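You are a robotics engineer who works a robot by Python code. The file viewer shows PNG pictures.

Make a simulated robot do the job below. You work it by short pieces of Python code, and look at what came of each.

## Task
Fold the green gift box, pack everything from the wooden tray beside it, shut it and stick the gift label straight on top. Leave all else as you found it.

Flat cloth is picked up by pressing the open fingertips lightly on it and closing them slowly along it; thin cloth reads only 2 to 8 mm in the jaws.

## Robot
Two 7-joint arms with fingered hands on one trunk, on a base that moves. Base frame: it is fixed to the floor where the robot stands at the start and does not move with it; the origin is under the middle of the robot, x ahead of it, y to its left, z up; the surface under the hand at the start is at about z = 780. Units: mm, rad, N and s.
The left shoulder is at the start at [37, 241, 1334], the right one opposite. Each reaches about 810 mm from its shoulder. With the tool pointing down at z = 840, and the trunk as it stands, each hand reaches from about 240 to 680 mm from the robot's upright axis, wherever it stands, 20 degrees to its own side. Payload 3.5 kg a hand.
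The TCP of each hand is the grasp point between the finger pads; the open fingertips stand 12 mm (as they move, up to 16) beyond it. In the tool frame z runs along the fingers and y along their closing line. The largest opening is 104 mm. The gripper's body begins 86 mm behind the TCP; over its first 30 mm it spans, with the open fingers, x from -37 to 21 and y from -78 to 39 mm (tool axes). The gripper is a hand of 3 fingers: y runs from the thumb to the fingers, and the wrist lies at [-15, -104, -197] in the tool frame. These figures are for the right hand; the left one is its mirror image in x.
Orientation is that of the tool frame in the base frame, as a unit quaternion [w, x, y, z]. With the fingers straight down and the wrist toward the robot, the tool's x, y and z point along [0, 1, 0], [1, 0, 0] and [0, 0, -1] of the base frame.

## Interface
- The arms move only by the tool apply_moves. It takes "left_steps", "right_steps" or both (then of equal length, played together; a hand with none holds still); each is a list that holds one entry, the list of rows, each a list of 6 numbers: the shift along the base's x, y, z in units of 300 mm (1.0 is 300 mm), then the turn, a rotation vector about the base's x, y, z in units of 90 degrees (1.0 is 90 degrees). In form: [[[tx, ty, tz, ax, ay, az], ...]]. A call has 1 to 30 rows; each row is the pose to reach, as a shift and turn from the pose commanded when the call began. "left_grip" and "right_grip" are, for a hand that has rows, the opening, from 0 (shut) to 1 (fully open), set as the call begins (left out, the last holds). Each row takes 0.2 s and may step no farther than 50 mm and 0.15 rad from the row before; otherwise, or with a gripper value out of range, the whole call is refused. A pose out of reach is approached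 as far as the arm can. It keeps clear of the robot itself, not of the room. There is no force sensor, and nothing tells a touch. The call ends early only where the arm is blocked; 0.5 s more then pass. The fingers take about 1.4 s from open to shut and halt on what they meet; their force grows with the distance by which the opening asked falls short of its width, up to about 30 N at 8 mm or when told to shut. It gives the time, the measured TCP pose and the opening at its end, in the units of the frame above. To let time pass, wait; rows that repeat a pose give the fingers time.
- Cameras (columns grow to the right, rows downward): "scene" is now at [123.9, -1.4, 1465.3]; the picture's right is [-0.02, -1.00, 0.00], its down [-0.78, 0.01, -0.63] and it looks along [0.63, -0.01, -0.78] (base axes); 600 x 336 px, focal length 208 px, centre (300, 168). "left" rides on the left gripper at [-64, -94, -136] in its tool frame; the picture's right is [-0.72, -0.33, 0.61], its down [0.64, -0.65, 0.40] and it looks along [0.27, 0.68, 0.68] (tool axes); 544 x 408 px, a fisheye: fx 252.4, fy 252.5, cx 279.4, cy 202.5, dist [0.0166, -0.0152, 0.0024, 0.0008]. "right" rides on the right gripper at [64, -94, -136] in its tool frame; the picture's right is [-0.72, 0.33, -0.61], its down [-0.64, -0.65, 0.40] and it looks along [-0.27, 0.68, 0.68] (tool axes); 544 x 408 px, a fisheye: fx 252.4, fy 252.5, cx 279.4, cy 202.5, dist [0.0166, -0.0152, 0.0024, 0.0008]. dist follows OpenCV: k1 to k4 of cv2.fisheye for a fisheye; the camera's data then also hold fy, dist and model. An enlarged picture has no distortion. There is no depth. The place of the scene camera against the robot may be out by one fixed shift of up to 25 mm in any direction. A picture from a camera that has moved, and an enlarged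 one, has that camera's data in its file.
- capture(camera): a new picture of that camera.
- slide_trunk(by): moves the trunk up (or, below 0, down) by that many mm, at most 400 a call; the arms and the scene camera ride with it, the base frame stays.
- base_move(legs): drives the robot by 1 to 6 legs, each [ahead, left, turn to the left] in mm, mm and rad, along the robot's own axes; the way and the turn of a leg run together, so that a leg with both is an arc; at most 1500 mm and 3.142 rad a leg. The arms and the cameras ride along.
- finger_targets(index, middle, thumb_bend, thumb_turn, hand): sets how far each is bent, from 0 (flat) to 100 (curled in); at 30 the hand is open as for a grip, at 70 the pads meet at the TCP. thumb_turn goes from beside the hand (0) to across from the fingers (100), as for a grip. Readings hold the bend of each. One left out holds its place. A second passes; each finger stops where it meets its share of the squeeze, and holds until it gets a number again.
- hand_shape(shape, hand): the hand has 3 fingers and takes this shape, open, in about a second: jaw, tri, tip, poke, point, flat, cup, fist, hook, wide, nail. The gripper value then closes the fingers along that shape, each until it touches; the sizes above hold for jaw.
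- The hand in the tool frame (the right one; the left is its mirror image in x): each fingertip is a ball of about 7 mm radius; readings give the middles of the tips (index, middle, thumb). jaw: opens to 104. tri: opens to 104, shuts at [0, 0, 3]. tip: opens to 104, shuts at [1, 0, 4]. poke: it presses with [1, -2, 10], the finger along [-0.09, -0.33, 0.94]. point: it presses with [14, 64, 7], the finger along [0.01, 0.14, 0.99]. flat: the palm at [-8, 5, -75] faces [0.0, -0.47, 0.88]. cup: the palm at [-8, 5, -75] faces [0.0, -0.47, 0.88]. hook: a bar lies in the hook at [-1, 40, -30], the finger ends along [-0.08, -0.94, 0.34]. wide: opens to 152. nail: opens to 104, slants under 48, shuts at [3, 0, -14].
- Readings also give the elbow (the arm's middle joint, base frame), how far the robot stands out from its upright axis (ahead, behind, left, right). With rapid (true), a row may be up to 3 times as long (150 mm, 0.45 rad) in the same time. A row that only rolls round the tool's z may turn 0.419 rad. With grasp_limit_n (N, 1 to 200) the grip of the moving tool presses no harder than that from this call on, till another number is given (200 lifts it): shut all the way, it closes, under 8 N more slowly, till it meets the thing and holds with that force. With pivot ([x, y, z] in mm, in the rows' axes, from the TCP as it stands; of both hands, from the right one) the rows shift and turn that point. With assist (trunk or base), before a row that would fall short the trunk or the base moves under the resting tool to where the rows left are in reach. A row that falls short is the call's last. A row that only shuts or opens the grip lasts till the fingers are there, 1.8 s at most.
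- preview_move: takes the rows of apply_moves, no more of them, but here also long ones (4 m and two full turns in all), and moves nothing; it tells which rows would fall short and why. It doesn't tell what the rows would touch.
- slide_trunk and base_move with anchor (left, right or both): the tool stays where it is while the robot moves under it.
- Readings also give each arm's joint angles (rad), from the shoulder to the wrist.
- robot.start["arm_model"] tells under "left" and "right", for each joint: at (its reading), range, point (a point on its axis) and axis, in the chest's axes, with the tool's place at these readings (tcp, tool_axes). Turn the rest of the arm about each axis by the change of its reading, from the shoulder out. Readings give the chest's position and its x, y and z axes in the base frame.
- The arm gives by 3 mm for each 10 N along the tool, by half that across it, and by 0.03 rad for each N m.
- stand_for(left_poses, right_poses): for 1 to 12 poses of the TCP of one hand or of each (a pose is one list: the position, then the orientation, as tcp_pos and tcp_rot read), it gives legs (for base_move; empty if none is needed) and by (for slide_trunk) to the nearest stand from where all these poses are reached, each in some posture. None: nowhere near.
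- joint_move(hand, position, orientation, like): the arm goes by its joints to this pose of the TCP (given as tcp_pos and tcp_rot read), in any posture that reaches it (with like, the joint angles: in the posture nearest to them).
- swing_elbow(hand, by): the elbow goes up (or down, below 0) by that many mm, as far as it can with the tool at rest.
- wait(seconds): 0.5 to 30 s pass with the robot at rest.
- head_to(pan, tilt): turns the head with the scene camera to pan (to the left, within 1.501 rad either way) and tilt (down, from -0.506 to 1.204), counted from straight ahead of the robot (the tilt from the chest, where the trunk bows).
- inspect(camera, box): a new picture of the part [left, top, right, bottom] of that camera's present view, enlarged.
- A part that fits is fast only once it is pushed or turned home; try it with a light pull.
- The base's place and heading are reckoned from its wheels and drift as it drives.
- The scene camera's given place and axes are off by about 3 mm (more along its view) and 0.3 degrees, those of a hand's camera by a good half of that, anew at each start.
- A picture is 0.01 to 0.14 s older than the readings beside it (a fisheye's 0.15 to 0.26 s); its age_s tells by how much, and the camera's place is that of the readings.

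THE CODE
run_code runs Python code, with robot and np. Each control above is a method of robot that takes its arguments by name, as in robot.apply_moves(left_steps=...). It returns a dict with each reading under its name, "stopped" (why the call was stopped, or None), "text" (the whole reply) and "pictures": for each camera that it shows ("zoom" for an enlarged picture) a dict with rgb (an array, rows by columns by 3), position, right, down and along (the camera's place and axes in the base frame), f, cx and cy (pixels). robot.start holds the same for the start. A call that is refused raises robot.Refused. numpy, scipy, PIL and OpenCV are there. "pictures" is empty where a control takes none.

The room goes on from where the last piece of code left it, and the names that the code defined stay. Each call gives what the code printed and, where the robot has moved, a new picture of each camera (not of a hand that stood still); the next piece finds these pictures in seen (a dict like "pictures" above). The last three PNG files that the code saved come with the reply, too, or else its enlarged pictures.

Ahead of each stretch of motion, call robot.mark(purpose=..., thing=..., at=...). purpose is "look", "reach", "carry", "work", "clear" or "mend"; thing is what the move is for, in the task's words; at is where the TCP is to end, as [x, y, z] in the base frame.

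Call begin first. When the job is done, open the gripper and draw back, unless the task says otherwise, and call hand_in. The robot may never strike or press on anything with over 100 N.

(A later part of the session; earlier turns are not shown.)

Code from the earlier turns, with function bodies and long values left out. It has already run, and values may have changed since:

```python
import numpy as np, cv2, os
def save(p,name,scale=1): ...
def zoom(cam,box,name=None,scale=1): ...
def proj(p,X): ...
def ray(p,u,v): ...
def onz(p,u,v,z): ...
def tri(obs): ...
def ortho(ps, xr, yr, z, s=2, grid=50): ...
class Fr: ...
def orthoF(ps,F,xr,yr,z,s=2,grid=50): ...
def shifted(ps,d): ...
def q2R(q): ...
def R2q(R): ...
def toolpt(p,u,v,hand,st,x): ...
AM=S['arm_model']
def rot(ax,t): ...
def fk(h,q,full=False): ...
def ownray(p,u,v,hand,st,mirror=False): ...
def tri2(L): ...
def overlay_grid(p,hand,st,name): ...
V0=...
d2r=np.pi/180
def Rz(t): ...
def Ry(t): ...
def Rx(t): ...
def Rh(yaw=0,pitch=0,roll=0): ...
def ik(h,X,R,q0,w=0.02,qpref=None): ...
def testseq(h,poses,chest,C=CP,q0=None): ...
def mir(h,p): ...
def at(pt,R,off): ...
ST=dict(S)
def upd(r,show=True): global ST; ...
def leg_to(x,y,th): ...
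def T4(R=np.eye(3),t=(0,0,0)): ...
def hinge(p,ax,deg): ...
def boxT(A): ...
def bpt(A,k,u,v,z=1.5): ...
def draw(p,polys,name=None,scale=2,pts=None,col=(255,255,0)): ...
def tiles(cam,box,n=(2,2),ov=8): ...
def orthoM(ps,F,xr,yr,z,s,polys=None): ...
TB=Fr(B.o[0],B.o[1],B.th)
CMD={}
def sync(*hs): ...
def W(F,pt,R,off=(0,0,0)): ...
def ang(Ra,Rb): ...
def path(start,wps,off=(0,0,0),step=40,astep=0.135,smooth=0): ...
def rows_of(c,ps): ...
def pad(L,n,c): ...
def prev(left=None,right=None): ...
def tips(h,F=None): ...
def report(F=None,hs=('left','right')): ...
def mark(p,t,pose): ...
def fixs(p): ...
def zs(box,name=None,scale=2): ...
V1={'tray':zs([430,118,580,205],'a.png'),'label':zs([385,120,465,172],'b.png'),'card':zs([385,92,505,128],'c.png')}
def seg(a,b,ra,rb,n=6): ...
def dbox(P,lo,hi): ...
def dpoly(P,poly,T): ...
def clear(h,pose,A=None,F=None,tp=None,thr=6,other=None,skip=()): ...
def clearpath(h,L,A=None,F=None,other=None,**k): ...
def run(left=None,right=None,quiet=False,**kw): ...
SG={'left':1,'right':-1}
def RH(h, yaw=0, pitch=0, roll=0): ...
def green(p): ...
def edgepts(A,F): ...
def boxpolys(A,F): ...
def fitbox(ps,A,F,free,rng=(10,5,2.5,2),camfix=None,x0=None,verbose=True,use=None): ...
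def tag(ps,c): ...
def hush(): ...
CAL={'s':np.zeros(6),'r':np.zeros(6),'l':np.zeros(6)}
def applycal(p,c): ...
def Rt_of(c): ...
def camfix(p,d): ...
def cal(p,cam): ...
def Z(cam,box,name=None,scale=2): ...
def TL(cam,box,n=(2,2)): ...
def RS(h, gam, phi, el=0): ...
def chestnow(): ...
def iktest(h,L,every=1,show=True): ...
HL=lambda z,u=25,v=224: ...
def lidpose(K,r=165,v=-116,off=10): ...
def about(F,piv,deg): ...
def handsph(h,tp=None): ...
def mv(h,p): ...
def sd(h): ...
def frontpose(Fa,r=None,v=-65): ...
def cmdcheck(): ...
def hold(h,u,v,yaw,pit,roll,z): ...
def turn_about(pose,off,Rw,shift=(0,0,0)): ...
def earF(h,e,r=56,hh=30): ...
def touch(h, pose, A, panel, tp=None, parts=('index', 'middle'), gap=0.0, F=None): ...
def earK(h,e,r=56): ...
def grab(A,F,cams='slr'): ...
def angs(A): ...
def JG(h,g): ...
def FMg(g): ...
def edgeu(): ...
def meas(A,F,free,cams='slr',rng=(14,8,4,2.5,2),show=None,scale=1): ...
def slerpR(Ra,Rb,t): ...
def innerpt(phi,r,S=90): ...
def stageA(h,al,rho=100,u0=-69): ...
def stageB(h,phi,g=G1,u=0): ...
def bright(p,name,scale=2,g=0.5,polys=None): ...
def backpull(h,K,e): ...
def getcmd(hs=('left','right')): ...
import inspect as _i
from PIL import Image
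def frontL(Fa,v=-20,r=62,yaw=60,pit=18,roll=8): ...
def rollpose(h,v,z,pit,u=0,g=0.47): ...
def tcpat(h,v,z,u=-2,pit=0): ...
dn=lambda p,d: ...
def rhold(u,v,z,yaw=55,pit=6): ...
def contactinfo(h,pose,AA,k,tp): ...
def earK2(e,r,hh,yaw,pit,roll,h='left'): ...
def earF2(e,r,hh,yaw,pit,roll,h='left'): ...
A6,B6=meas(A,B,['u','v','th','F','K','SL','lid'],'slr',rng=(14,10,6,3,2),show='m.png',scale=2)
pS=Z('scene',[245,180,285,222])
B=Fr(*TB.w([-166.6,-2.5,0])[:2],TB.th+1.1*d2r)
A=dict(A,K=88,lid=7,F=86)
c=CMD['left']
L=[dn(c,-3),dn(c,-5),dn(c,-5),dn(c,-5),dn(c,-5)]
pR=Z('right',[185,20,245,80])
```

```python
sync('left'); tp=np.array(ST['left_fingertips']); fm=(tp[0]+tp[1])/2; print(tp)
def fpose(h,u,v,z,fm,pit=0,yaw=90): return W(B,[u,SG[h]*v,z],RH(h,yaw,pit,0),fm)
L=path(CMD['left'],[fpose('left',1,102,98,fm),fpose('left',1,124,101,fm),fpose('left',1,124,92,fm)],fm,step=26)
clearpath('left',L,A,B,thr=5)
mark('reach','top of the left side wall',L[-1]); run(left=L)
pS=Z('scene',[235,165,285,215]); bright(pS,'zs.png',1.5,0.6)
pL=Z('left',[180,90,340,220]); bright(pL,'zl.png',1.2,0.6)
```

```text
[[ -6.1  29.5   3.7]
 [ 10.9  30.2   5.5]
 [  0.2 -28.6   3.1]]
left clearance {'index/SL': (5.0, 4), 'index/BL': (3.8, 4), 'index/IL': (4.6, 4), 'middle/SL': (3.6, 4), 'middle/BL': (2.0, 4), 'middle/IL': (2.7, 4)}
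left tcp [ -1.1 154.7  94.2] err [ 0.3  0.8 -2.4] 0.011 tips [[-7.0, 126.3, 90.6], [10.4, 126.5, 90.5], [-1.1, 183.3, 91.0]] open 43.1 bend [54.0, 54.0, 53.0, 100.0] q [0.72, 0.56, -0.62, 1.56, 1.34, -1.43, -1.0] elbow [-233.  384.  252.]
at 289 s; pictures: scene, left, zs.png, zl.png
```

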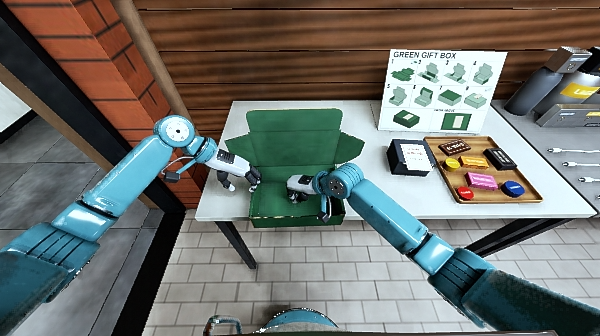

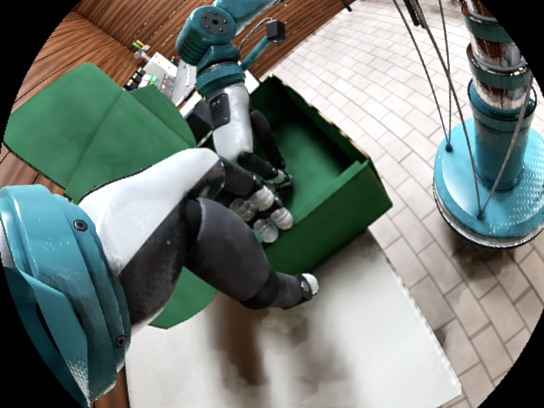

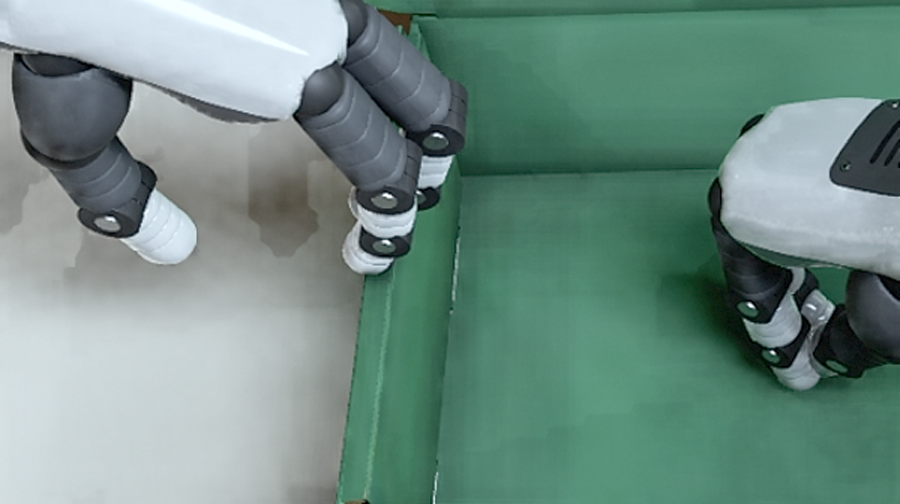

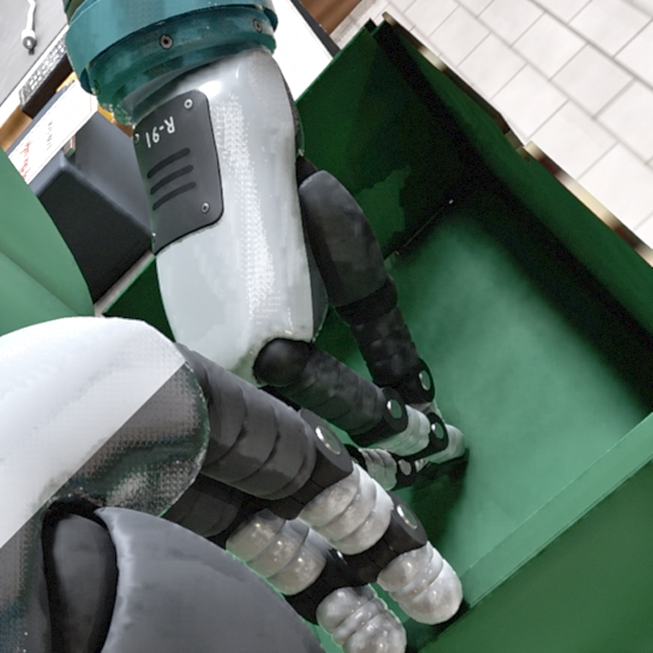

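```python
c=CMD['left']; mv=lambda p,d:(p[0]+B.R@np.array(d,float),p[1])
L=[mv(c,[0,-3,1]),mv(c,[0,-3,-2.5]),mv(c,[0,-3,-5]),mv(c,[0,-3,-8]),mv(c,[0,-3,-8])]
mark('work','tabs of the left inner wall',L[-1]); run(left=L)
pR=Z('right',[195,100,300,165]); bright(pR,'zr.png',1.5,0.5)
pR=Z('right',[185,20,245,80]); bright(pR,'zr2.png',1.2,0.6)
```

```text
left tcp [ -0.7 149.5  94.4] err [ 0.7 -1.3  5.8] 0.018 tips [[-7.0, 123.8, 91.4], [10.3, 122.3, 90.8], [-0.4, 178.1, 90.8]] open 41.4 bend [55.0, 55.0, 53.0, 100.0] q [0.73, 0.55, -0.62, 1.55, 1.34, -1.43, -1.0] elbow [-232.  384.  250.]
at 291 s; pictures: scene, left, zr.png, zr2.png
```

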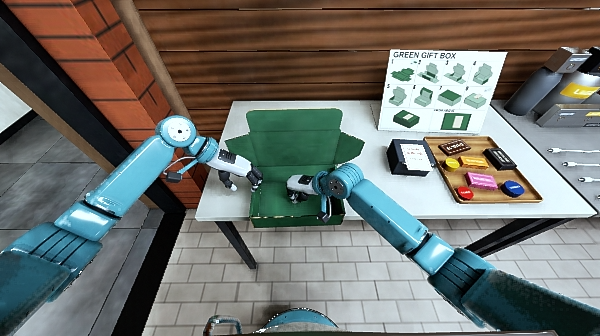

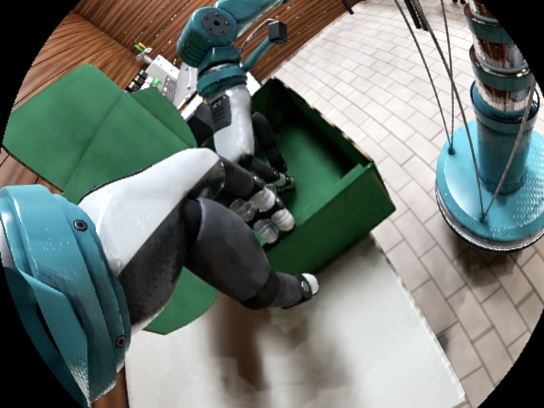

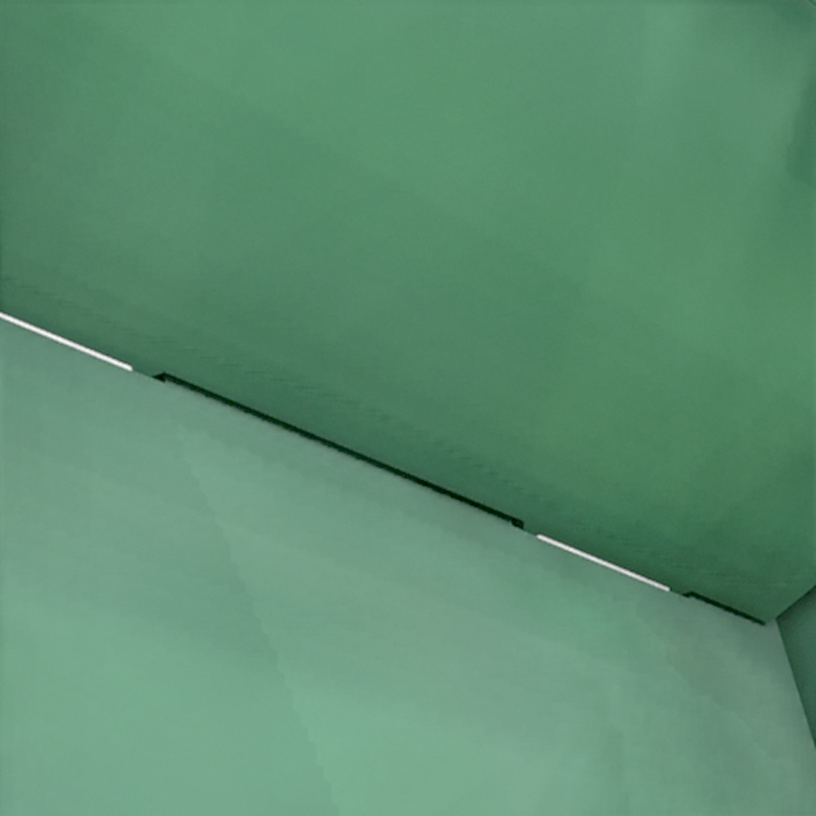

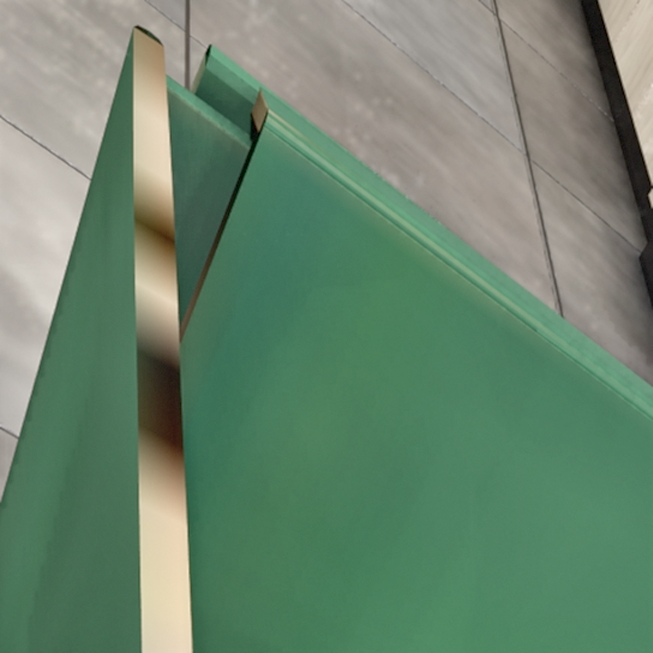

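```python
full=cal(robot.capture(camera='left')['pictures']['left'],'left')
uv=proj(full,B.w([[-43,-120,2],[43,-120,2]])); print(uv)
c=uv[0]; pL=Z('left',[int(c[0]-25),int(c[1]-20),int(c[0]+25),int(c[1]+20)]); bright(pL,'zl.png',1.3,0.35)
pR=Z('right',[290,365,350,408]); bright(pR,'zr2.png',1.3,0.35)
```

```text
[[286.4 128.8]
 [250.8 162.8]]
at 291 s; pictures: zl.png, zr2.png
```

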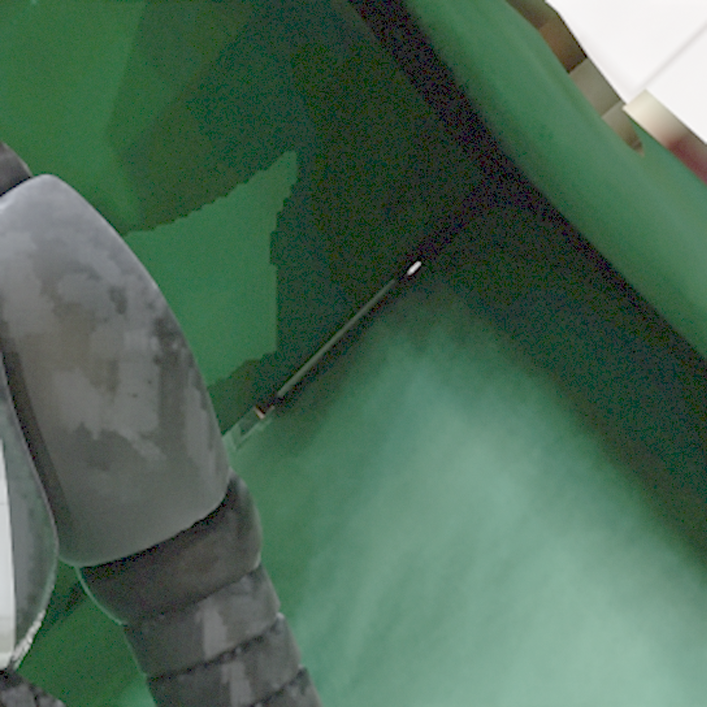

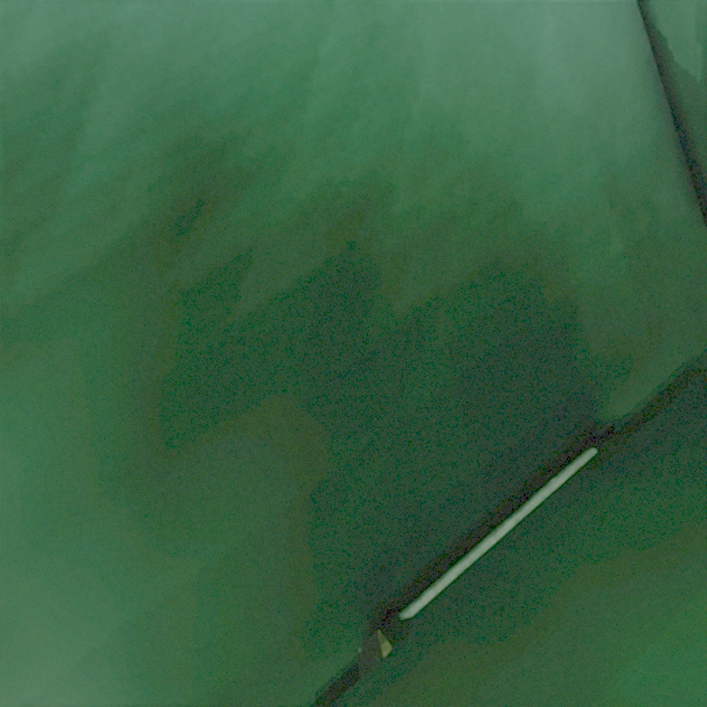

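```python
pT=Z('scene',[420,128,550,208],'t.png',2)
pC=Z('scene',[372,45,512,135],'c.png',2)
print(type(V0),type(V1))
for V in (V0,V1):
    if isinstance(V,dict): print(V.keys())
    else: print(len(V),[ (np.round(TB.l(p['position'])),p['rgb'].shape,round(p['f'])) for p in V][:12])
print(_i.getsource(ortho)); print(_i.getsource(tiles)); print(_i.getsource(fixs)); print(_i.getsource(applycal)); print(CAL)
```

```text
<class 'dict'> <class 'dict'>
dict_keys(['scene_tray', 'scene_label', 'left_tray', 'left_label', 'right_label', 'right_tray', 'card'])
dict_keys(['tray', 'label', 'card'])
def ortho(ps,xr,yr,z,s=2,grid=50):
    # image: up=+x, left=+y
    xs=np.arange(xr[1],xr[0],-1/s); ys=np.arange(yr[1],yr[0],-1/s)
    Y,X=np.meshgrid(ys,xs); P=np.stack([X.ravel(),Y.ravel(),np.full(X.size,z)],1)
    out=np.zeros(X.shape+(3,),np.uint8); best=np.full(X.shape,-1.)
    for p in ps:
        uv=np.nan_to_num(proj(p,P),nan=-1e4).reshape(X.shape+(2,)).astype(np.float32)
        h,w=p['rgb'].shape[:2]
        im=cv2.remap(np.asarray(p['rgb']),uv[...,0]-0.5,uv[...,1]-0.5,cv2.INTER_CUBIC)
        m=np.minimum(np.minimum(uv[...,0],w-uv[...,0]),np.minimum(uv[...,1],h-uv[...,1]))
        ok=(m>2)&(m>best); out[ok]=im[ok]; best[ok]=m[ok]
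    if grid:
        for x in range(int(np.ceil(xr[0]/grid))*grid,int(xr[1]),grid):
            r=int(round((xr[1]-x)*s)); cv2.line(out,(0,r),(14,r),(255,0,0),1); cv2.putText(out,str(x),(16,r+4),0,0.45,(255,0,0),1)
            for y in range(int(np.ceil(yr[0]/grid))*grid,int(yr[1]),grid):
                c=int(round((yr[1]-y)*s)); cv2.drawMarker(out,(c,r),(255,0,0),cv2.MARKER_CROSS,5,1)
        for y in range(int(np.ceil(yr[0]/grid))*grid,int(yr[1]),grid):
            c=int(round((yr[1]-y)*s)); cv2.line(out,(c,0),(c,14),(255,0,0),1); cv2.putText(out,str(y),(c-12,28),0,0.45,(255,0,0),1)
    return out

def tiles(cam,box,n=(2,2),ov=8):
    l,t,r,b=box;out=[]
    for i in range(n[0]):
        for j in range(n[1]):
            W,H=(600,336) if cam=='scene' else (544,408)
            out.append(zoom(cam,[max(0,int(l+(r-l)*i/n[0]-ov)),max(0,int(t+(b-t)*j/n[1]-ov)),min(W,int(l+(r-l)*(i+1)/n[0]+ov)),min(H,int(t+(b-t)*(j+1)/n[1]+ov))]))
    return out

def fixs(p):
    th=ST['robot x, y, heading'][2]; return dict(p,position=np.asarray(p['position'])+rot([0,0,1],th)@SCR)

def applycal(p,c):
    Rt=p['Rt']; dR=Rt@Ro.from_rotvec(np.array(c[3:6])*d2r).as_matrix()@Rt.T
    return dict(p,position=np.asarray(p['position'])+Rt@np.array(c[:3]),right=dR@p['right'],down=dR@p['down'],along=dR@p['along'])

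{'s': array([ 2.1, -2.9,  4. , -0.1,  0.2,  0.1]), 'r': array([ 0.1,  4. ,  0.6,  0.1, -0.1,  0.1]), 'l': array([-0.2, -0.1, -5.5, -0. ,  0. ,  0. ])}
at 291 s; pictures: t.png, c.png
```

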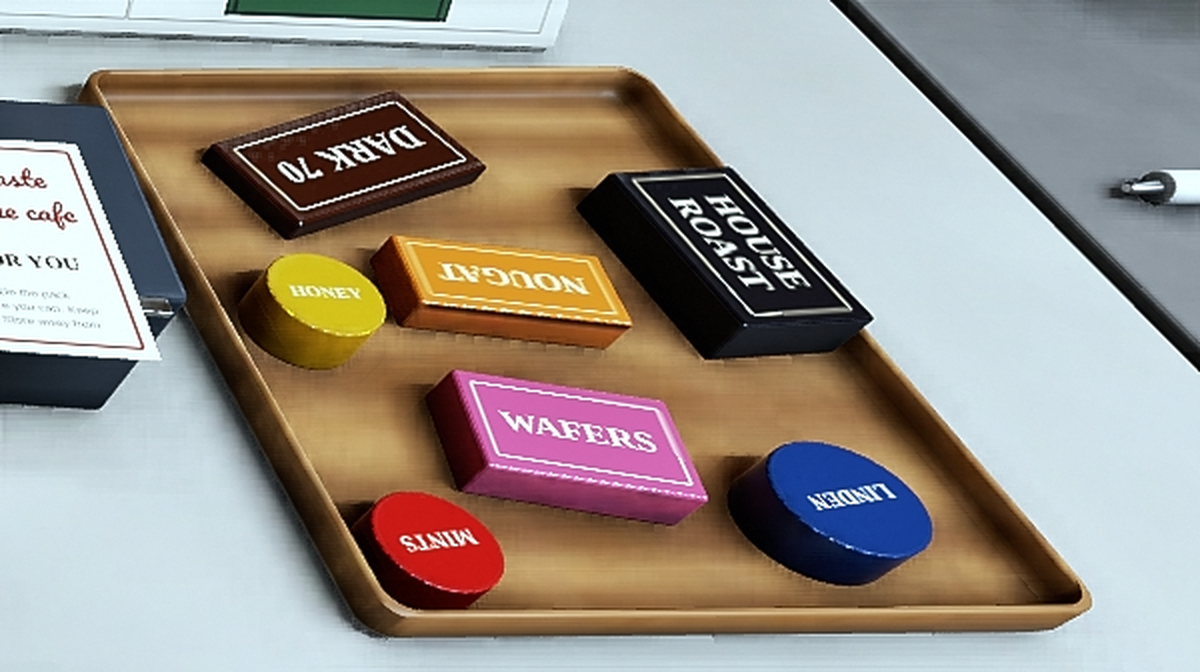

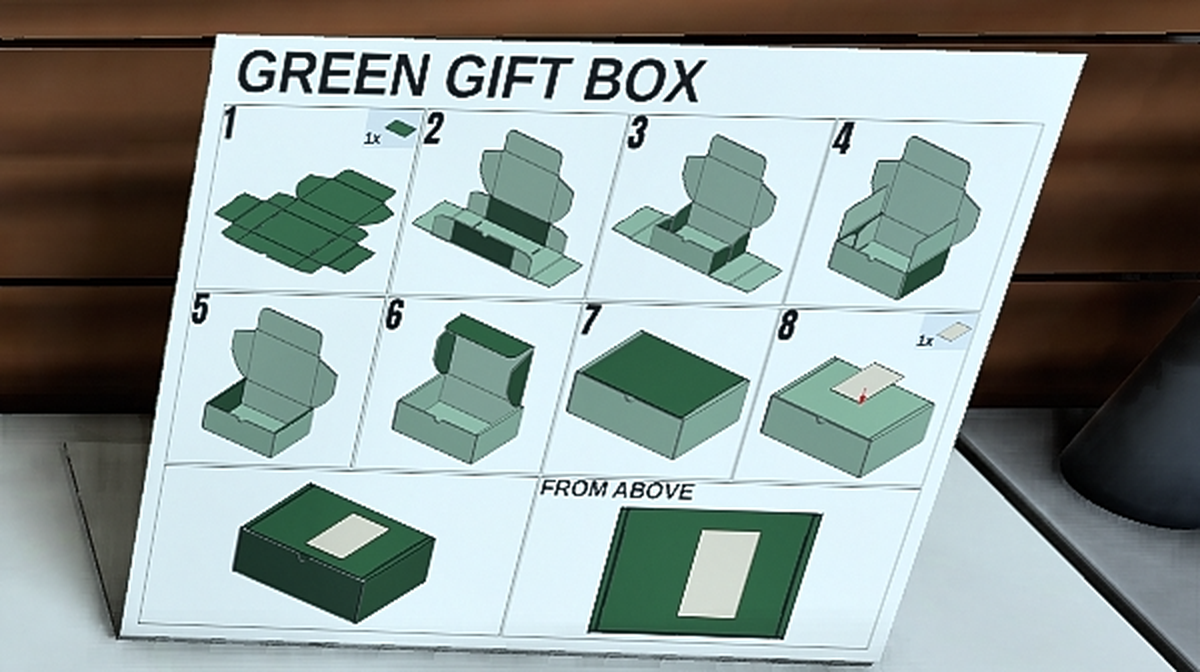

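```python
def hgt(p,top,bot,zf):
    Pb=onz(p,*bot,780+zf); o,d=ray(p,*top); t=((Pb[:2]-o[:2])@d[:2])/(d[:2]@d[:2]); return (o+d*t)[2]-780
IT0={'dark':([(208,147),(395,91),(486,167),(297,226)],3,(288,240)),'nougat':([(393,236),(598,257),(633,327),(422,304)],3,(400,327)),'roast':([(613,173),(736,168),(874,321),(744,324)],3,(707,360)),'wafers':([(453,369),(663,400),(709,500),(488,465)],3,(460,492))}
zf=6
for k,(C,i,b) in IT0.items():
    C=np.array(C)/2; zt=hgt(pT,C[i],np.array(b)/2,zf); P=np.array([TB.l(onz(pT,*c,780+zt)) for c in C])
    e=np.roll(P,-1,0)-P; print(k,'top z',round(zt,1),'centre',P.mean(0).round(),'sides',np.linalg.norm(e,axis=1).round(),'dir',np.degrees(np.arctan2(e[:,1],e[:,0])).round())
for k,c,xr,z in [('honey',(326,295),(267,386),36),('mints',(437,543),(371,504),28),('linden',(849,499),(766,934),36)]:
    print(k,TB.l(onz(pT,c[0]/2,c[1]/2,780+z)).round(),np.linalg.norm(onz(pT,xr[0]/2,c[1]/2,780+z)-onz(pT,xr[1]/2,c[1]/2,780+z)).round())
print([TB.l(onz(pT,x/2,y/2,780+20)).round() for x,y in [(90,68),(635,66),(1095,600),(385,615)]])
im=orthoF([pT],TB,(-230,150),(-820,-440),810,s=2.4); Image.fromarray(im).save('o.png')
```

```text
dark top z 14.7 centre [  58. -616.   15.] sides [112.  53. 110.  53.] dir [ -71. -162.  109.   20.]
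nougat top z 21.5 centre [ -23. -643.   21.] sides [84. 40. 83. 39.] dir [-99. 169.  80. -11.]
roast top z 28.7 centre [ -11. -745.   29.] sides [57. 89. 55. 87.] dir [ -88. -179.   91.    2.]
wafers top z 24.3 centre [-105. -623.   24.] sides [79. 49. 79. 49.] dir [-103.  167.   77.  -13.]
honey [ -42. -546.   36.] 50.0
mints [-158. -537.   28.] 50.0
linden [-146. -695.   36.] 64.0
[array([ 114., -516.,   20.]), array([ 111., -779.,   20.]), array([-182., -777.,   20.]), array([-184., -508.,   20.])]
at 291 s; pictures: o.png
```

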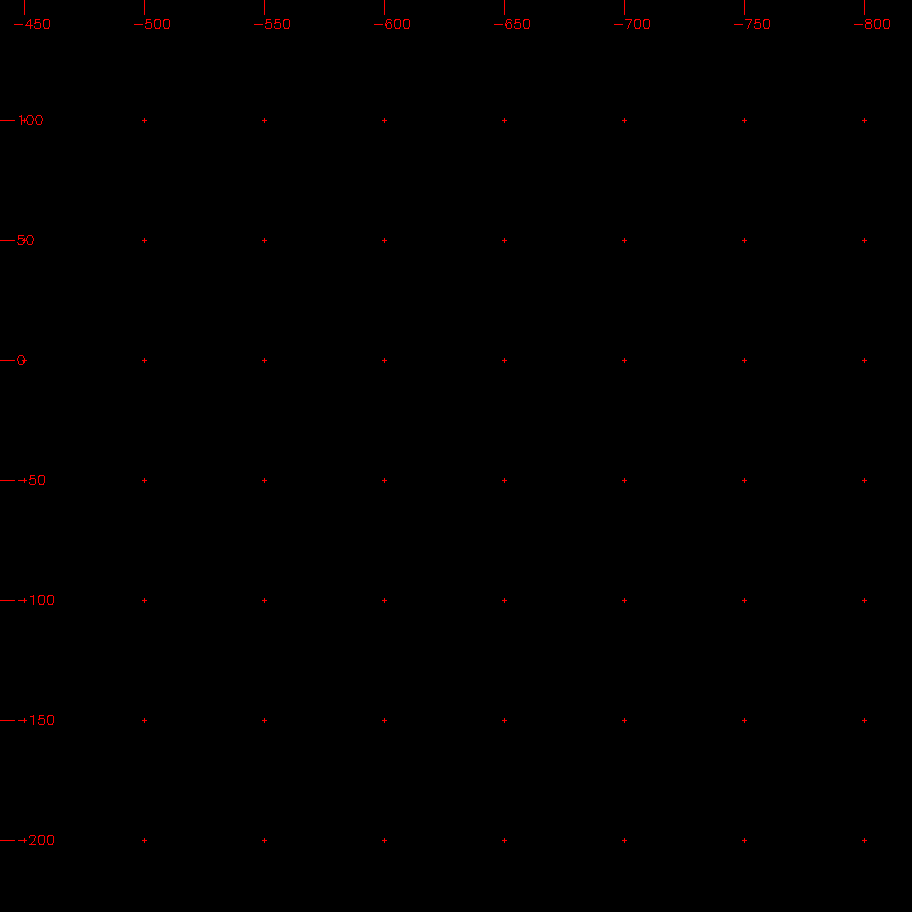

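```python
print(np.round(AM['right']['range'],2).tolist())
ch0,C0=chestnow(); x0,y0,t0=ST['robot x, y, heading']; RB0=Fr(x0,y0,t0)
chl=RB0.R.T@(ch0-np.array([x0,y0,0])); Cl=RB0.R.T@C0; print(chl, TB.l([x0,y0,780]), (t0-TB.th)/d2r)
def chest_at(u,v,deg=0,dz=0):
    o=TB.w([u,v,0]); R=Rz((TB.th/d2r)+deg); bow=np.interp(chl[2]+dz,[1166,1236,1334,1500],[0.145,0.104,0.048,0.0])
    return np.array([o[0],o[1],0])+R@(chl+[0,0,dz]), R@Ry(bow/d2r)
def reach(h,poses,st,q0=None):
    ch,C=chest_at(*st); out=[]; rg=np.array(AM[h]['range'])
    for X,R in poses:
        best=None
        for qq in ([0.6,0.4,-0.5,1.4,0.9,-1.2,-0.6],[0.3,0.4,0,1.5,0,-1.2,0.3],[0,0.4,0,1.4,2.2,-1.1,-1.3]):
            q,ep,er=ik(h,C.T@(X-ch),C.T@R,qq); m=np.minimum(q-rg[:,0],rg[:,1]-q).min()
            s=ep+200*er-3*min(m,0.3)
            if best is None or s<best[0]: best=(s,q,ep,er,m)
            if ep<1 and m>0.2: break
        out.append(best[1:])
    return out
BN=Fr(*TB.w([-75,-115,0])[:2],TB.th)
picks={'dark':W(TB,[58,-616,17],RH('right',19,0,0)),'roast':W(TB,[-11,-745,22],RH('right',0,0,0)),'linden':W(TB,[-146,-695,22],RH('right',-10,0,0)),'mints':W(TB,[-158,-537,22],RH('right',40,0,0)),'honey':W(TB,[-42,-546,22],RH('right',10,0,0))}
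places={'dark':W(BN,[-6,8,14],RH('right',90,0,-6)),'roast':W(BN,[0,76,20],RH('right',0,0,0)),'wafers':W(BN,[0,-65,16],RH('right',0,0,0)),'roast_up':W(BN,[0,76,125],RH('right',0,0,0))}
for st in [(-540,-120,0,0),(-540,-200,0,0),(-540,-280,0,0),(-540,-200,-10,0),(-500,-230,0,0),(-540,-280,0,60)]:
    o=reach('right',list(picks.values())+list(places.values()),st)
    print(st,[(k,round(ep),round(m,2),round(q[3],2)) for k,(q,ep,er,m) in zip(list(picks)+list(places),o)])
```

```text
[[-1.15, 2.97], [-0.4, 2.57], [-2.57, 2.57], [0.03, 2.51], [-2.86, 2.86], [-2.01, 2.01], [-3.0, 3.0]]
[  33.7   -1.  1235. ] [-634.9   -6.8    0. ] -0.2291831180523295
(-540, -120, 0, 0) [('dark', 15, np.float64(0.05), np.float64(0.08)), ('roast', 16, np.float64(0.12), np.float64(0.16)), ('linden', 0, np.float64(0.97), np.float64(1.48)), ('mints', 0, np.float64(0.84), np.float64(1.68)), ('honey', 0, np.float64(1.05), np.float64(1.47)), ('dark', 0, np.float64(0.57), np.float64(1.34)), ('roast', 0, np.float64(0.25), np.float64(1.32)), ('wafers', 0, np.float64(0.44), np.float64(1.71)), ('roast_up', 0, np.float64(0.28), np.float64(1.56))]
(-540, -200, 0, 0) [('dark', 0, np.float64(0.77), np.float64(0.8)), ('roast', 0, np.float64(0.92), np.float64(0.95)), ('linden', 0, np.float64(0.76), np.float64(1.76)), ('mints', 0, np.float64(0.64), np.float64(1.88)), ('honey', 0, np.float64(0.87), np.float64(1.64)), ('dark', 0, np.float64(0.37), np.float64(1.13)), ('roast', 0, np.float64(0.04), np.float64(0.9)), ('wafers', 0, np.float64(0.34), np.float64(1.52)), ('roast_up', 0, np.float64(0.11), np.float64(1.2))]
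(-540, -280, 0, 0) [('dark', 0, np.float64(0.88), np.float64(1.06)), ('roast', 0, np.float64(1.07), np.float64(1.28)), ('linden', 0, np.float64(0.56), np.float64(1.95)), ('mints', 0, np.float64(0.51), np.float64(2.01)), ('honey', 0, np.float64(0.78), np.float64(1.73)), ('dark', 0, np.float64(0.16), np.float64(0.76)), ('roast', 77, np.float64(0.03), np.float64(0.88)), ('wafers', 0, np.float64(0.21), np.float64(1.22)), ('roast_up', 83, np.float64(0.03), np.float64(0.98))]
(-540, -200, -10, 0) [('dark', 9, np.float64(0.11), np.float64(0.15)), ('roast', 0, np.float64(0.6), np.float64(0.64)), ('linden', 0, np.float64(0.87), np.float64(1.64)), ('mints', 0, np.float64(0.76), np.float64(1.75)), ('honey', 0, np.float64(0.86), np.float64(1.46)), ('dark', 0, np.float64(0.17), np.float64(0.8)), ('roast', 85, np.float64(0.03), np.float64(0.9)), ('wafers', 0, np.float64(0.26), np.float64(1.32)), ('roast_up', 53, np.float64(0.03), np.float64(1.14))]
(-500, -230, 0, 0) [('dark', 0, np.float64(1.01), np.float64(1.19)), ('roast', 0, np.float64(1.11), np.float64(1.3)), ('linden', 0, np.float64(0.57), np.float64(1.94)), ('mints', 0, np.float64(0.46), np.float64(2.05)), ('honey', 0, np.float64(0.68), np.float64(1.84)), ('dark', 0, np.float64(0.35), np.float64(1.24)), ('roast', 33, np.float64(0.03), np.float64(0.97)), ('wafers', 0, np.float64(0.3), np.float64(1.56)), ('roast_up', 1, np.float64(0.03), np.float64(1.21))]
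(-540, -280, 0, 60) [('dark', 0, np.float64(0.73), np.float64(0.77)), ('roast', 0, np.float64(1.02), np.float64(1.06)), ('linden', 0, np.float64(0.75), np.float64(1.76)), ('mints', 0, np.float64(0.7), np.float64(1.82)), ('honey', 0, np.float64(0.83), np.float64(1.54)), ('dark', 5, np.float64(0.03), np.float64(0.38)), ('roast', 100, np.float64(0.03), np.float64(0.72)), ('wafers', 0, np.float64(0.17), np.float64(0.98)), ('roast_up', 90, np.float64(0.03), np.float64(0.89))]
at 291 s; pictures: none, as the robot has not moved
```

```python
BN=Fr(*TB.w([-55,-115,0])[:2],TB.th)
AL=dict(K=87,F=86,lid=7,SL=90,SR=90,BL=90,BR=90,IL=90,IR=90,FeL=90,FeR=90,KeL=90,KeR=90,WL=0,WR=0,tuck=0)
def tuckpinch(F,th,pit,lid=7,r=52,v=0,h='right',yaw=0):
    return W(F,bpt(dict(AL,lid=lid,tuck=th),'tuck',320+r,v,1.3),RH(h,yaw,pit,0),(0,0,3))
def flappinch(F,h,Wa,gam,el,lid=7,a=108,d=48,phi=90):
    k='W'+sd(h); AA=dict(AL,lid=lid); AA[k]=Wa
    return W(F,bpt(AA,k,160+a,SG[h]*(117.5+d),1.3),RS(h,gam,phi,el),(0,0,3))
places={'dark':W(BN,[-6,8,14],RH('right',90,0,-6)),'roast':W(BN,[0,76,20],RH('right',0,0,0)),'wafers':W(BN,[0,-65,16],RH('right',0,0,0)),'roast_up':W(BN,[0,76,125],RH('right',0,0,0))}
lidR={'t0':tuckpinch(BN,0,25,v=-40),'t45':tuckpinch(BN,45,45,v=-40),'t90':tuckpinch(BN,90,70,v=-40),'t130':tuckpinch(BN,130,65,v=-40),'f0':flappinch(BN,'right',0,18,-25),'f45':flappinch(BN,'right',45,40,-25),'f92':flappinch(BN,'right',92,66,-25),'fd':flappinch(BN,'right',92,66,-5,lid=45)}
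lidL={'f0':flappinch(BN,'left',0,18,-25),'f45':flappinch(BN,'left',45,40,-25),'f92':flappinch(BN,'left',92,66,-25),'fd':flappinch(BN,'left',92,66,-5,lid=45)}
for st in [(-510,-150,0,0),(-510,-150,0,70),(-490,-160,0,0),(-490,-160,0,70)]:
    print(st)
    for h,D in (('right',picks),('right',places),('right',lidR),('left',lidL)):
        o=reach(h,list(D.values()),st); print('  ',[(k,round(ep),round(float(m),2),round(float(q[3]),2)) for k,(q,ep,er,m) in zip(D,o)])
```

```text
(-510, -150, 0, 0)
   [('dark', 0, 0.78, 0.82), ('roast', 0, 0.8, 0.83), ('linden', 0, 0.79, 1.67), ('mints', 0, 0.67, 1.85), ('honey', 0, 0.85, 1.66)]
   [('dark', 0, 0.51, 1.33), ('roast', 0, 0.19, 1.23), ('wafers', 0, 0.39, 1.69), ('roast_up', 0, 0.24, 1.48)]
   [('t0', 0, 0.29, 1.97), ('t45', 0, 0.33, 2.13), ('t90', 0, 0.45, 1.88), ('t130', 0, 0.43, 1.82), ('f0', 0, 0.57, 1.93), ('f45', 0, 0.33, 2.19), ('f92', 0, 0.31, 2.07), ('fd', 0, 0.42, 1.84)]
   [('f0', 0, 0.65, 1.87), ('f45', 0, 0.32, 2.2), ('f92', 0, 0.31, 2.21), ('fd', 0, 0.46, 1.96)]
(-510, -150, 0, 70)
   [('dark', 10, 0.1, 0.14), ('roast', 7, 0.06, 0.09), ('linden', 0, 0.87, 1.44), ('mints', 0, 0.89, 1.62), ('honey', 0, 1.05, 1.43)]
   [('dark', 0, 0.44, 1.05), ('roast', 0, 0.15, 0.93), ('wafers', 0, 0.39, 1.45), ('roast_up', 0, 0.2, 1.33)]
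   [('t0', 0, 0.32, 1.92), ('t45', 0, 0.38, 2.0), ('t90', 0, 0.32, 1.65), ('t130', 0, 0.33, 1.57), ('f0', 0, 0.55, 1.73), ('f45', 0, 0.28, 1.98), ('f92', 0, 0.32, 1.87), ('fd', 0, 0.38, 1.54)]
   [('f0', 0, 0.68, 1.67), ('f45', 0, 0.37, 1.99), ('f92', 0, 0.32, 2.0), ('fd', 0, 0.46, 1.66)]
(-490, -160, 0, 0)
   [('dark', 0, 0.98, 1.01), ('roast', 0, 0.98, 1.02), ('linden', 0, 0.71, 1.75), ('mints', 0, 0.59, 1.92), ('honey', 0, 0.76, 1.75)]
   [('dark', 0, 0.52, 1.4), ('roast', 0, 0.18, 1.26), ('wafers', 0, 0.38, 1.73), ('roast_up', 0, 0.21, 1.5)]
   [('t0', 0, 0.26, 2.01), ('t45', 0, 0.31, 2.15), ('t90', 0, 0.31, 1.9), ('t130', 0, 0.43, 1.84), ('f0', 0, 0.51, 2.01), ('f45', 0, 0.27, 2.24), ('f92', 0, 0.31, 2.1), ('fd', 0, 0.41, 1.85)]
   [('f0', 0, 0.59, 1.93), ('f45', 0, 0.26, 2.25), ('f92', 0, 0.24, 2.27), ('fd', 0, 0.47, 2.0)]
(-490, -160, 0, 70)
   [('dark', 0, 0.58, 0.62), ('roast', 0, 0.59, 0.63), ('linden', 0, 0.77, 1.52), ('mints', 0, 0.81, 1.7), ('honey', 0, 0.99, 1.53)]
   [('dark', 0, 0.45, 1.14), ('roast', 0, 0.14, 0.97), ('wafers', 0, 0.39, 1.5), ('roast_up', 0, 0.19, 1.36)]
   [('t0', 0, 0.3, 1.96), ('t45', 0, 0.36, 2.02), ('t90', 0, 0.32, 1.67), ('t130', 0, 0.33, 1.59), ('f0', 0, 0.54, 1.81), ('f45', 0, 0.27, 2.03), ('f92', 0, 0.32, 1.9), ('fd', 0, 0.39, 1.55)]
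   [('f0', 0, 0.7, 1.73), ('f45', 0, 0.37, 2.05), ('f92', 0, 0.31, 2.06), ('fd', 0, 0.5, 1.7)]
at 291 s; pictures: none, as the robot has not moved
```

```python
A=dict(A,K=87,lid=8)
fmL=np.array([2.4,28.3,4]); fmR=np.array([-2.5,27.8,4.3])
cL=CMD['left']; cR=CMD['right']
LL=path(cL,[mv(cL,[0,0,19]),tcpat('left',125,104,u=0),tcpat('left',125,52,u=0)],step=20)
RR=path(cR,[rhold(0,-8,45,58,5),W(B,[0,-75,105],RH('right',78,2,0),(0,0,4)),fpose('right',0,123.5,103,fmR),fpose('right',0,123.5,93,fmR)],(0,0,4),step=36)
print(len(LL),len(RR))
clearpath('left',LL[1:],A,B,tp=JG('left',0.4),thr=5); clearpath('right',RR[1:],A,B,tp=JG('right',0.4),thr=5,other=pad(LL,len(RR),cL)[1:])
r=prev(left=LL,right=RR)
if 'every row is in reach' in r['text']:
    mark('reach','side walls of the green gift box',RR[-1]); run(left=LL,right=RR,right_grip=0.4)
    pL=Z('left',[250,95,330,160]); bright(pL,'zl.png',1.2,0.4)
    pS=Z('scene',[310,165,360,215]); bright(pS,'zs.png',1.5,0.6)
```

```text
6 9
left clearance {}
right clearance {'index/BR': (4.2, 7), 'index/IR': (4.9, 7), 'middle/BR': (3.7, 7), 'middle/IR': (4.4, 7)}
9 rows; every row is in reach
left fingertips at the last pose, as now bent (base frame): [[543.0, 398.0, 827.0], [560.0, 395.0, 827.0], [554.0, 452.0, 828.0]]
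right fingertips at the last pose, as now bent (base frame): [[518.0, 150.0, 873.0], [534.0, 149.0, 875.0], [525.0, 147.0, 876.0]]
left tcp [  0.1 124.3  48.1] err [ 0.1 -0.7 -3.9] 0.006 tips [[-5.9, 96.1, 44.8], [10.7, 96.6, 44.2], [0.4, 152.9, 45.0]] open 43.0 bend [54.0, 54.0, 53.0, 100.0] q [0.7, 0.47, -0.68, 1.45, 1.26, -1.35, -1.04] elbow [-230.  361.  237.]
right tcp [  -3.7 -150.6   95.6] err [-1.2  0.7 -1.7] 0.003 tips [[-9.6, -123.7, 92.0], [7.6, -122.6, 92.3], [-3.4, -178.2, 92.6]] open 41.8 bend [55.0, 54.0, 54.0, 100.0] q [0.78, 0.53, -0.68, 1.53, 1.35, -1.43, -1.01] elbow [-237. -377.  258.]
at 293 s; pictures: scene, right, left, zl.png, zs.png
```

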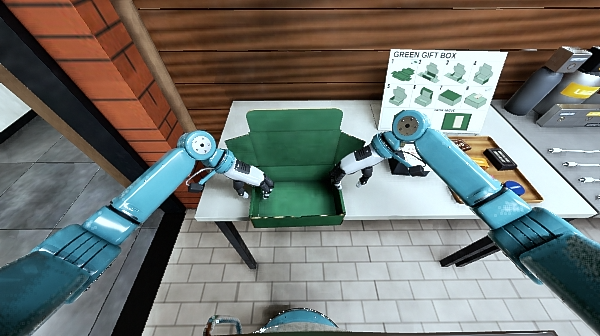

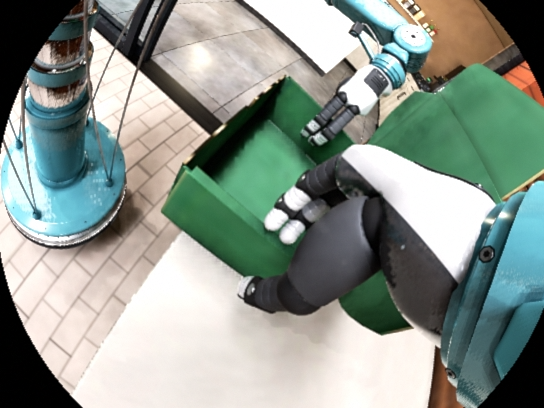

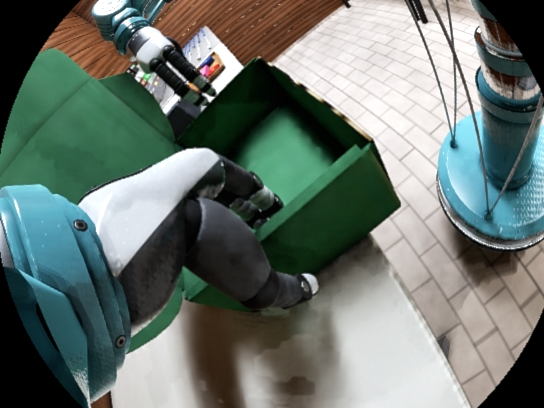

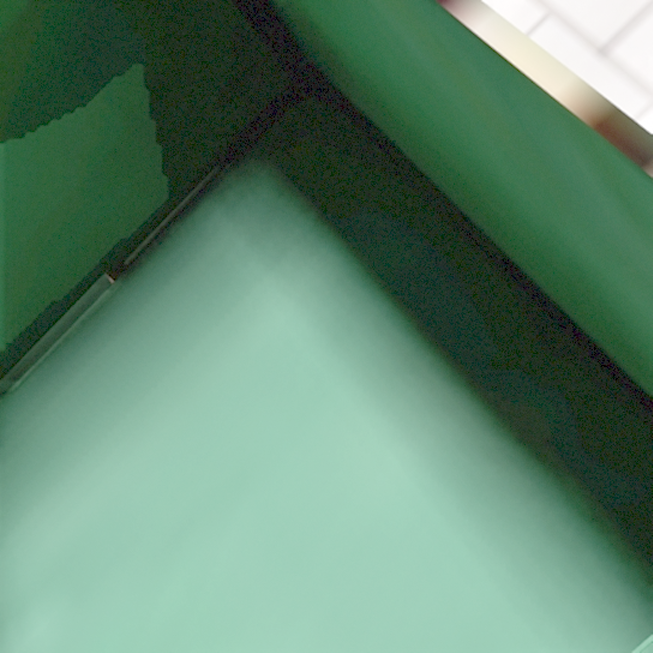

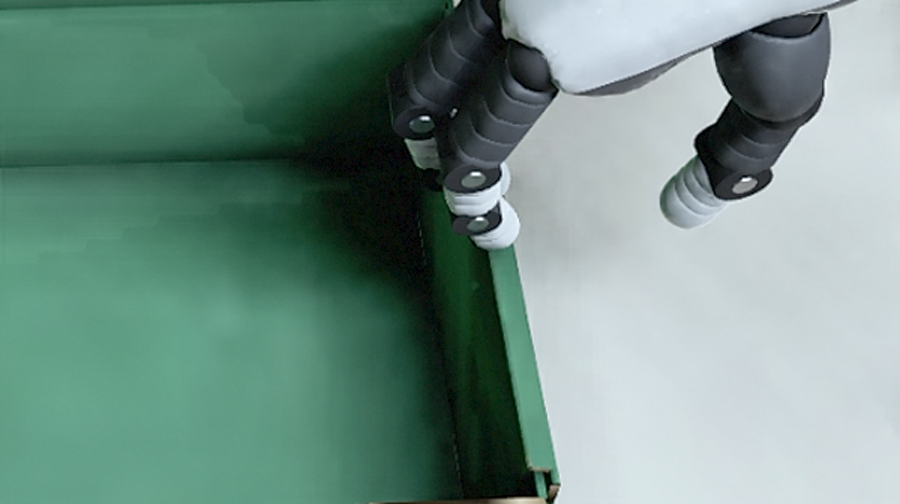

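```python
c=CMD['right']; RR=[mv(c,[0,0,-2]),mv(c,[0,0,-4]),mv(c,[0,0,-6]),mv(c,[0,0,-8]),mv(c,[0,0,-8])]
mark('work','tabs of the right inner wall',RR[-1]); run(left=[CMD['left']],right=RR,left_grip=0.0)
pL=Z('left',[250,95,330,160]); bright(pL,'zl.png',1.2,0.4)
```

```text
left tcp [  0.9 123.8  50.1] err [ 0.9 -1.2 -1.9] 0.006 tips [[-4.9, 112.9, 44.8], [11.5, 113.2, 46.6], [1.2, 139.5, 48.3]] open 11.1 bend [66.0, 67.0, 63.0, 100.0] q [0.7, 0.47, -0.68, 1.46, 1.26, -1.34, -1.04] elbow [-226.  362.  237.]
right tcp [  -4.1 -150.2   94.2] err [-1.6  1.1  4.9] 0.013 tips [[-9.4, -122.4, 90.8], [6.9, -123.3, 91.3], [-3.9, -177.8, 90.9]] open 41.5 bend [53.0, 55.0, 54.0, 100.0] q [0.77, 0.53, -0.68, 1.52, 1.35, -1.42, -1.02] elbow [-237. -378.  259.]
at 295 s; pictures: scene, left, zl.png
```

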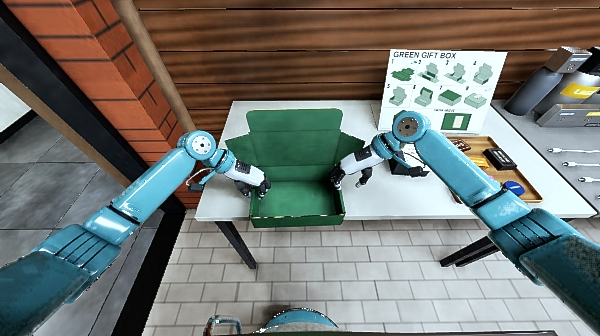

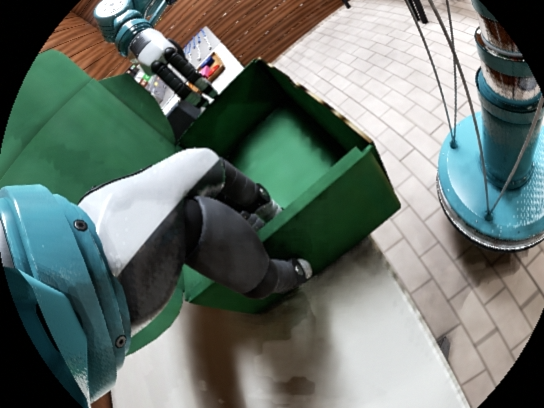

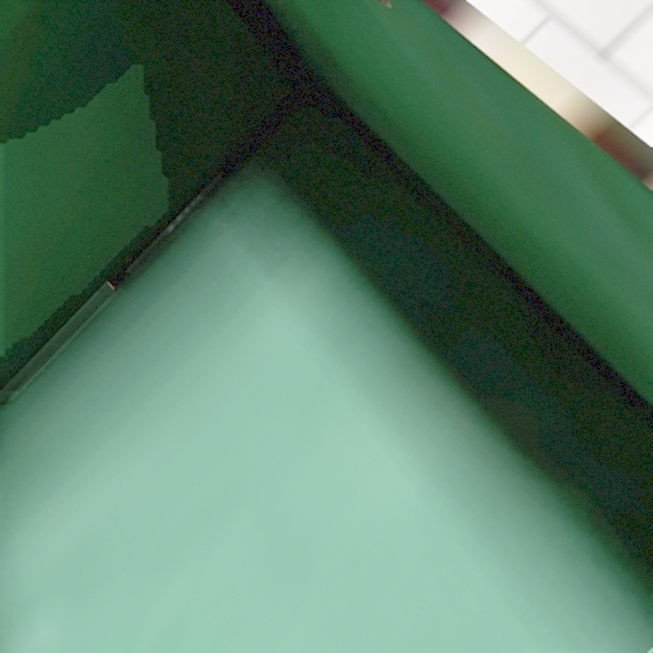

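```python
c=CMD['right']; x0,y0,t0=ST['robot x, y, heading']; rb=TB.l([x0,y0,780]); dv=np.array([-510,-148,0])-rb*[1,1,0]; print(rb,dv)
ready=W(TB,np.array([-120,-560,150])-dv,RH('right',15,0,0))
RR=path(c,[mv(c,[0,0,20]),mv(c,[-25,-40,52]),ready],step=44)
clearpath('right',RR[1:],A,B,tp=JG('right',0.6),thr=10)
r=prev(right=RR)
if 'every row is in reach' in r['text']:
    mark('clear','right side wall of the green gift box',RR[-1]); run(right=RR,right_grip=0.62); report()
    tg=TB.w([-510,-148,0]); leg=leg_to(tg[0],tg[1],t0); print(leg)
```

```text
[-634.9   -6.8    0. ] [ 124.9 -141.2    0. ]
right clearance {}
13 rows; every row is in reach
right fingertips at the last pose, as now bent (base frame): [[446.0, -98.0, 926.0], [447.0, -115.0, 927.0], [390.0, -113.0, 927.0]]
right tcp [ -86.7 -414.   149. ] err [-0.4  0.8 -1. ] 0.007 tips [[-50.2, -399.6, 145.1], [-46.2, -415.2, 145.0], [-124.9, -422.8, 145.8]] open 63.0 bend [46.0, 45.0, 46.0, 99.0] q [-0.38, 1.13, 0.39, 2.11, 1.12, -1.01, 0.08] elbow [-460. -513.  334.]
left tcp [  0.9 124.9  50.4] err [ 0.9 -0.1 -1.6] 0.006 tips [[-6.8, 115.5, 46.8], [11.0, 114.7, 47.5], [-1.0, 133.6, 48.4]] open 4.7 bend [68.0, 68.0, 68.0, 100.0] q [0.7, 0.47, -0.68, 1.45, 1.26, -1.34, -1.04] elbow [-234.  360.  235.]
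right tcp [ -86.7 -414.   149. ] err [-0.4  0.8 -1. ] 0.007 tips [[-50.2, -399.6, 145.1], [-46.2, -415.2, 145.0], [-124.9, -422.8, 145.8]] open 63.0 bend [46.0, 45.0, 46.0, 99.0] q [-0.38, 1.13, 0.39, 2.11, 1.12, -1.01, 0.08] elbow [-460. -513.  334.]
[125.46935812358973, -140.6700903408803, 0.0]
at 298 s; pictures: scene, right, left
```

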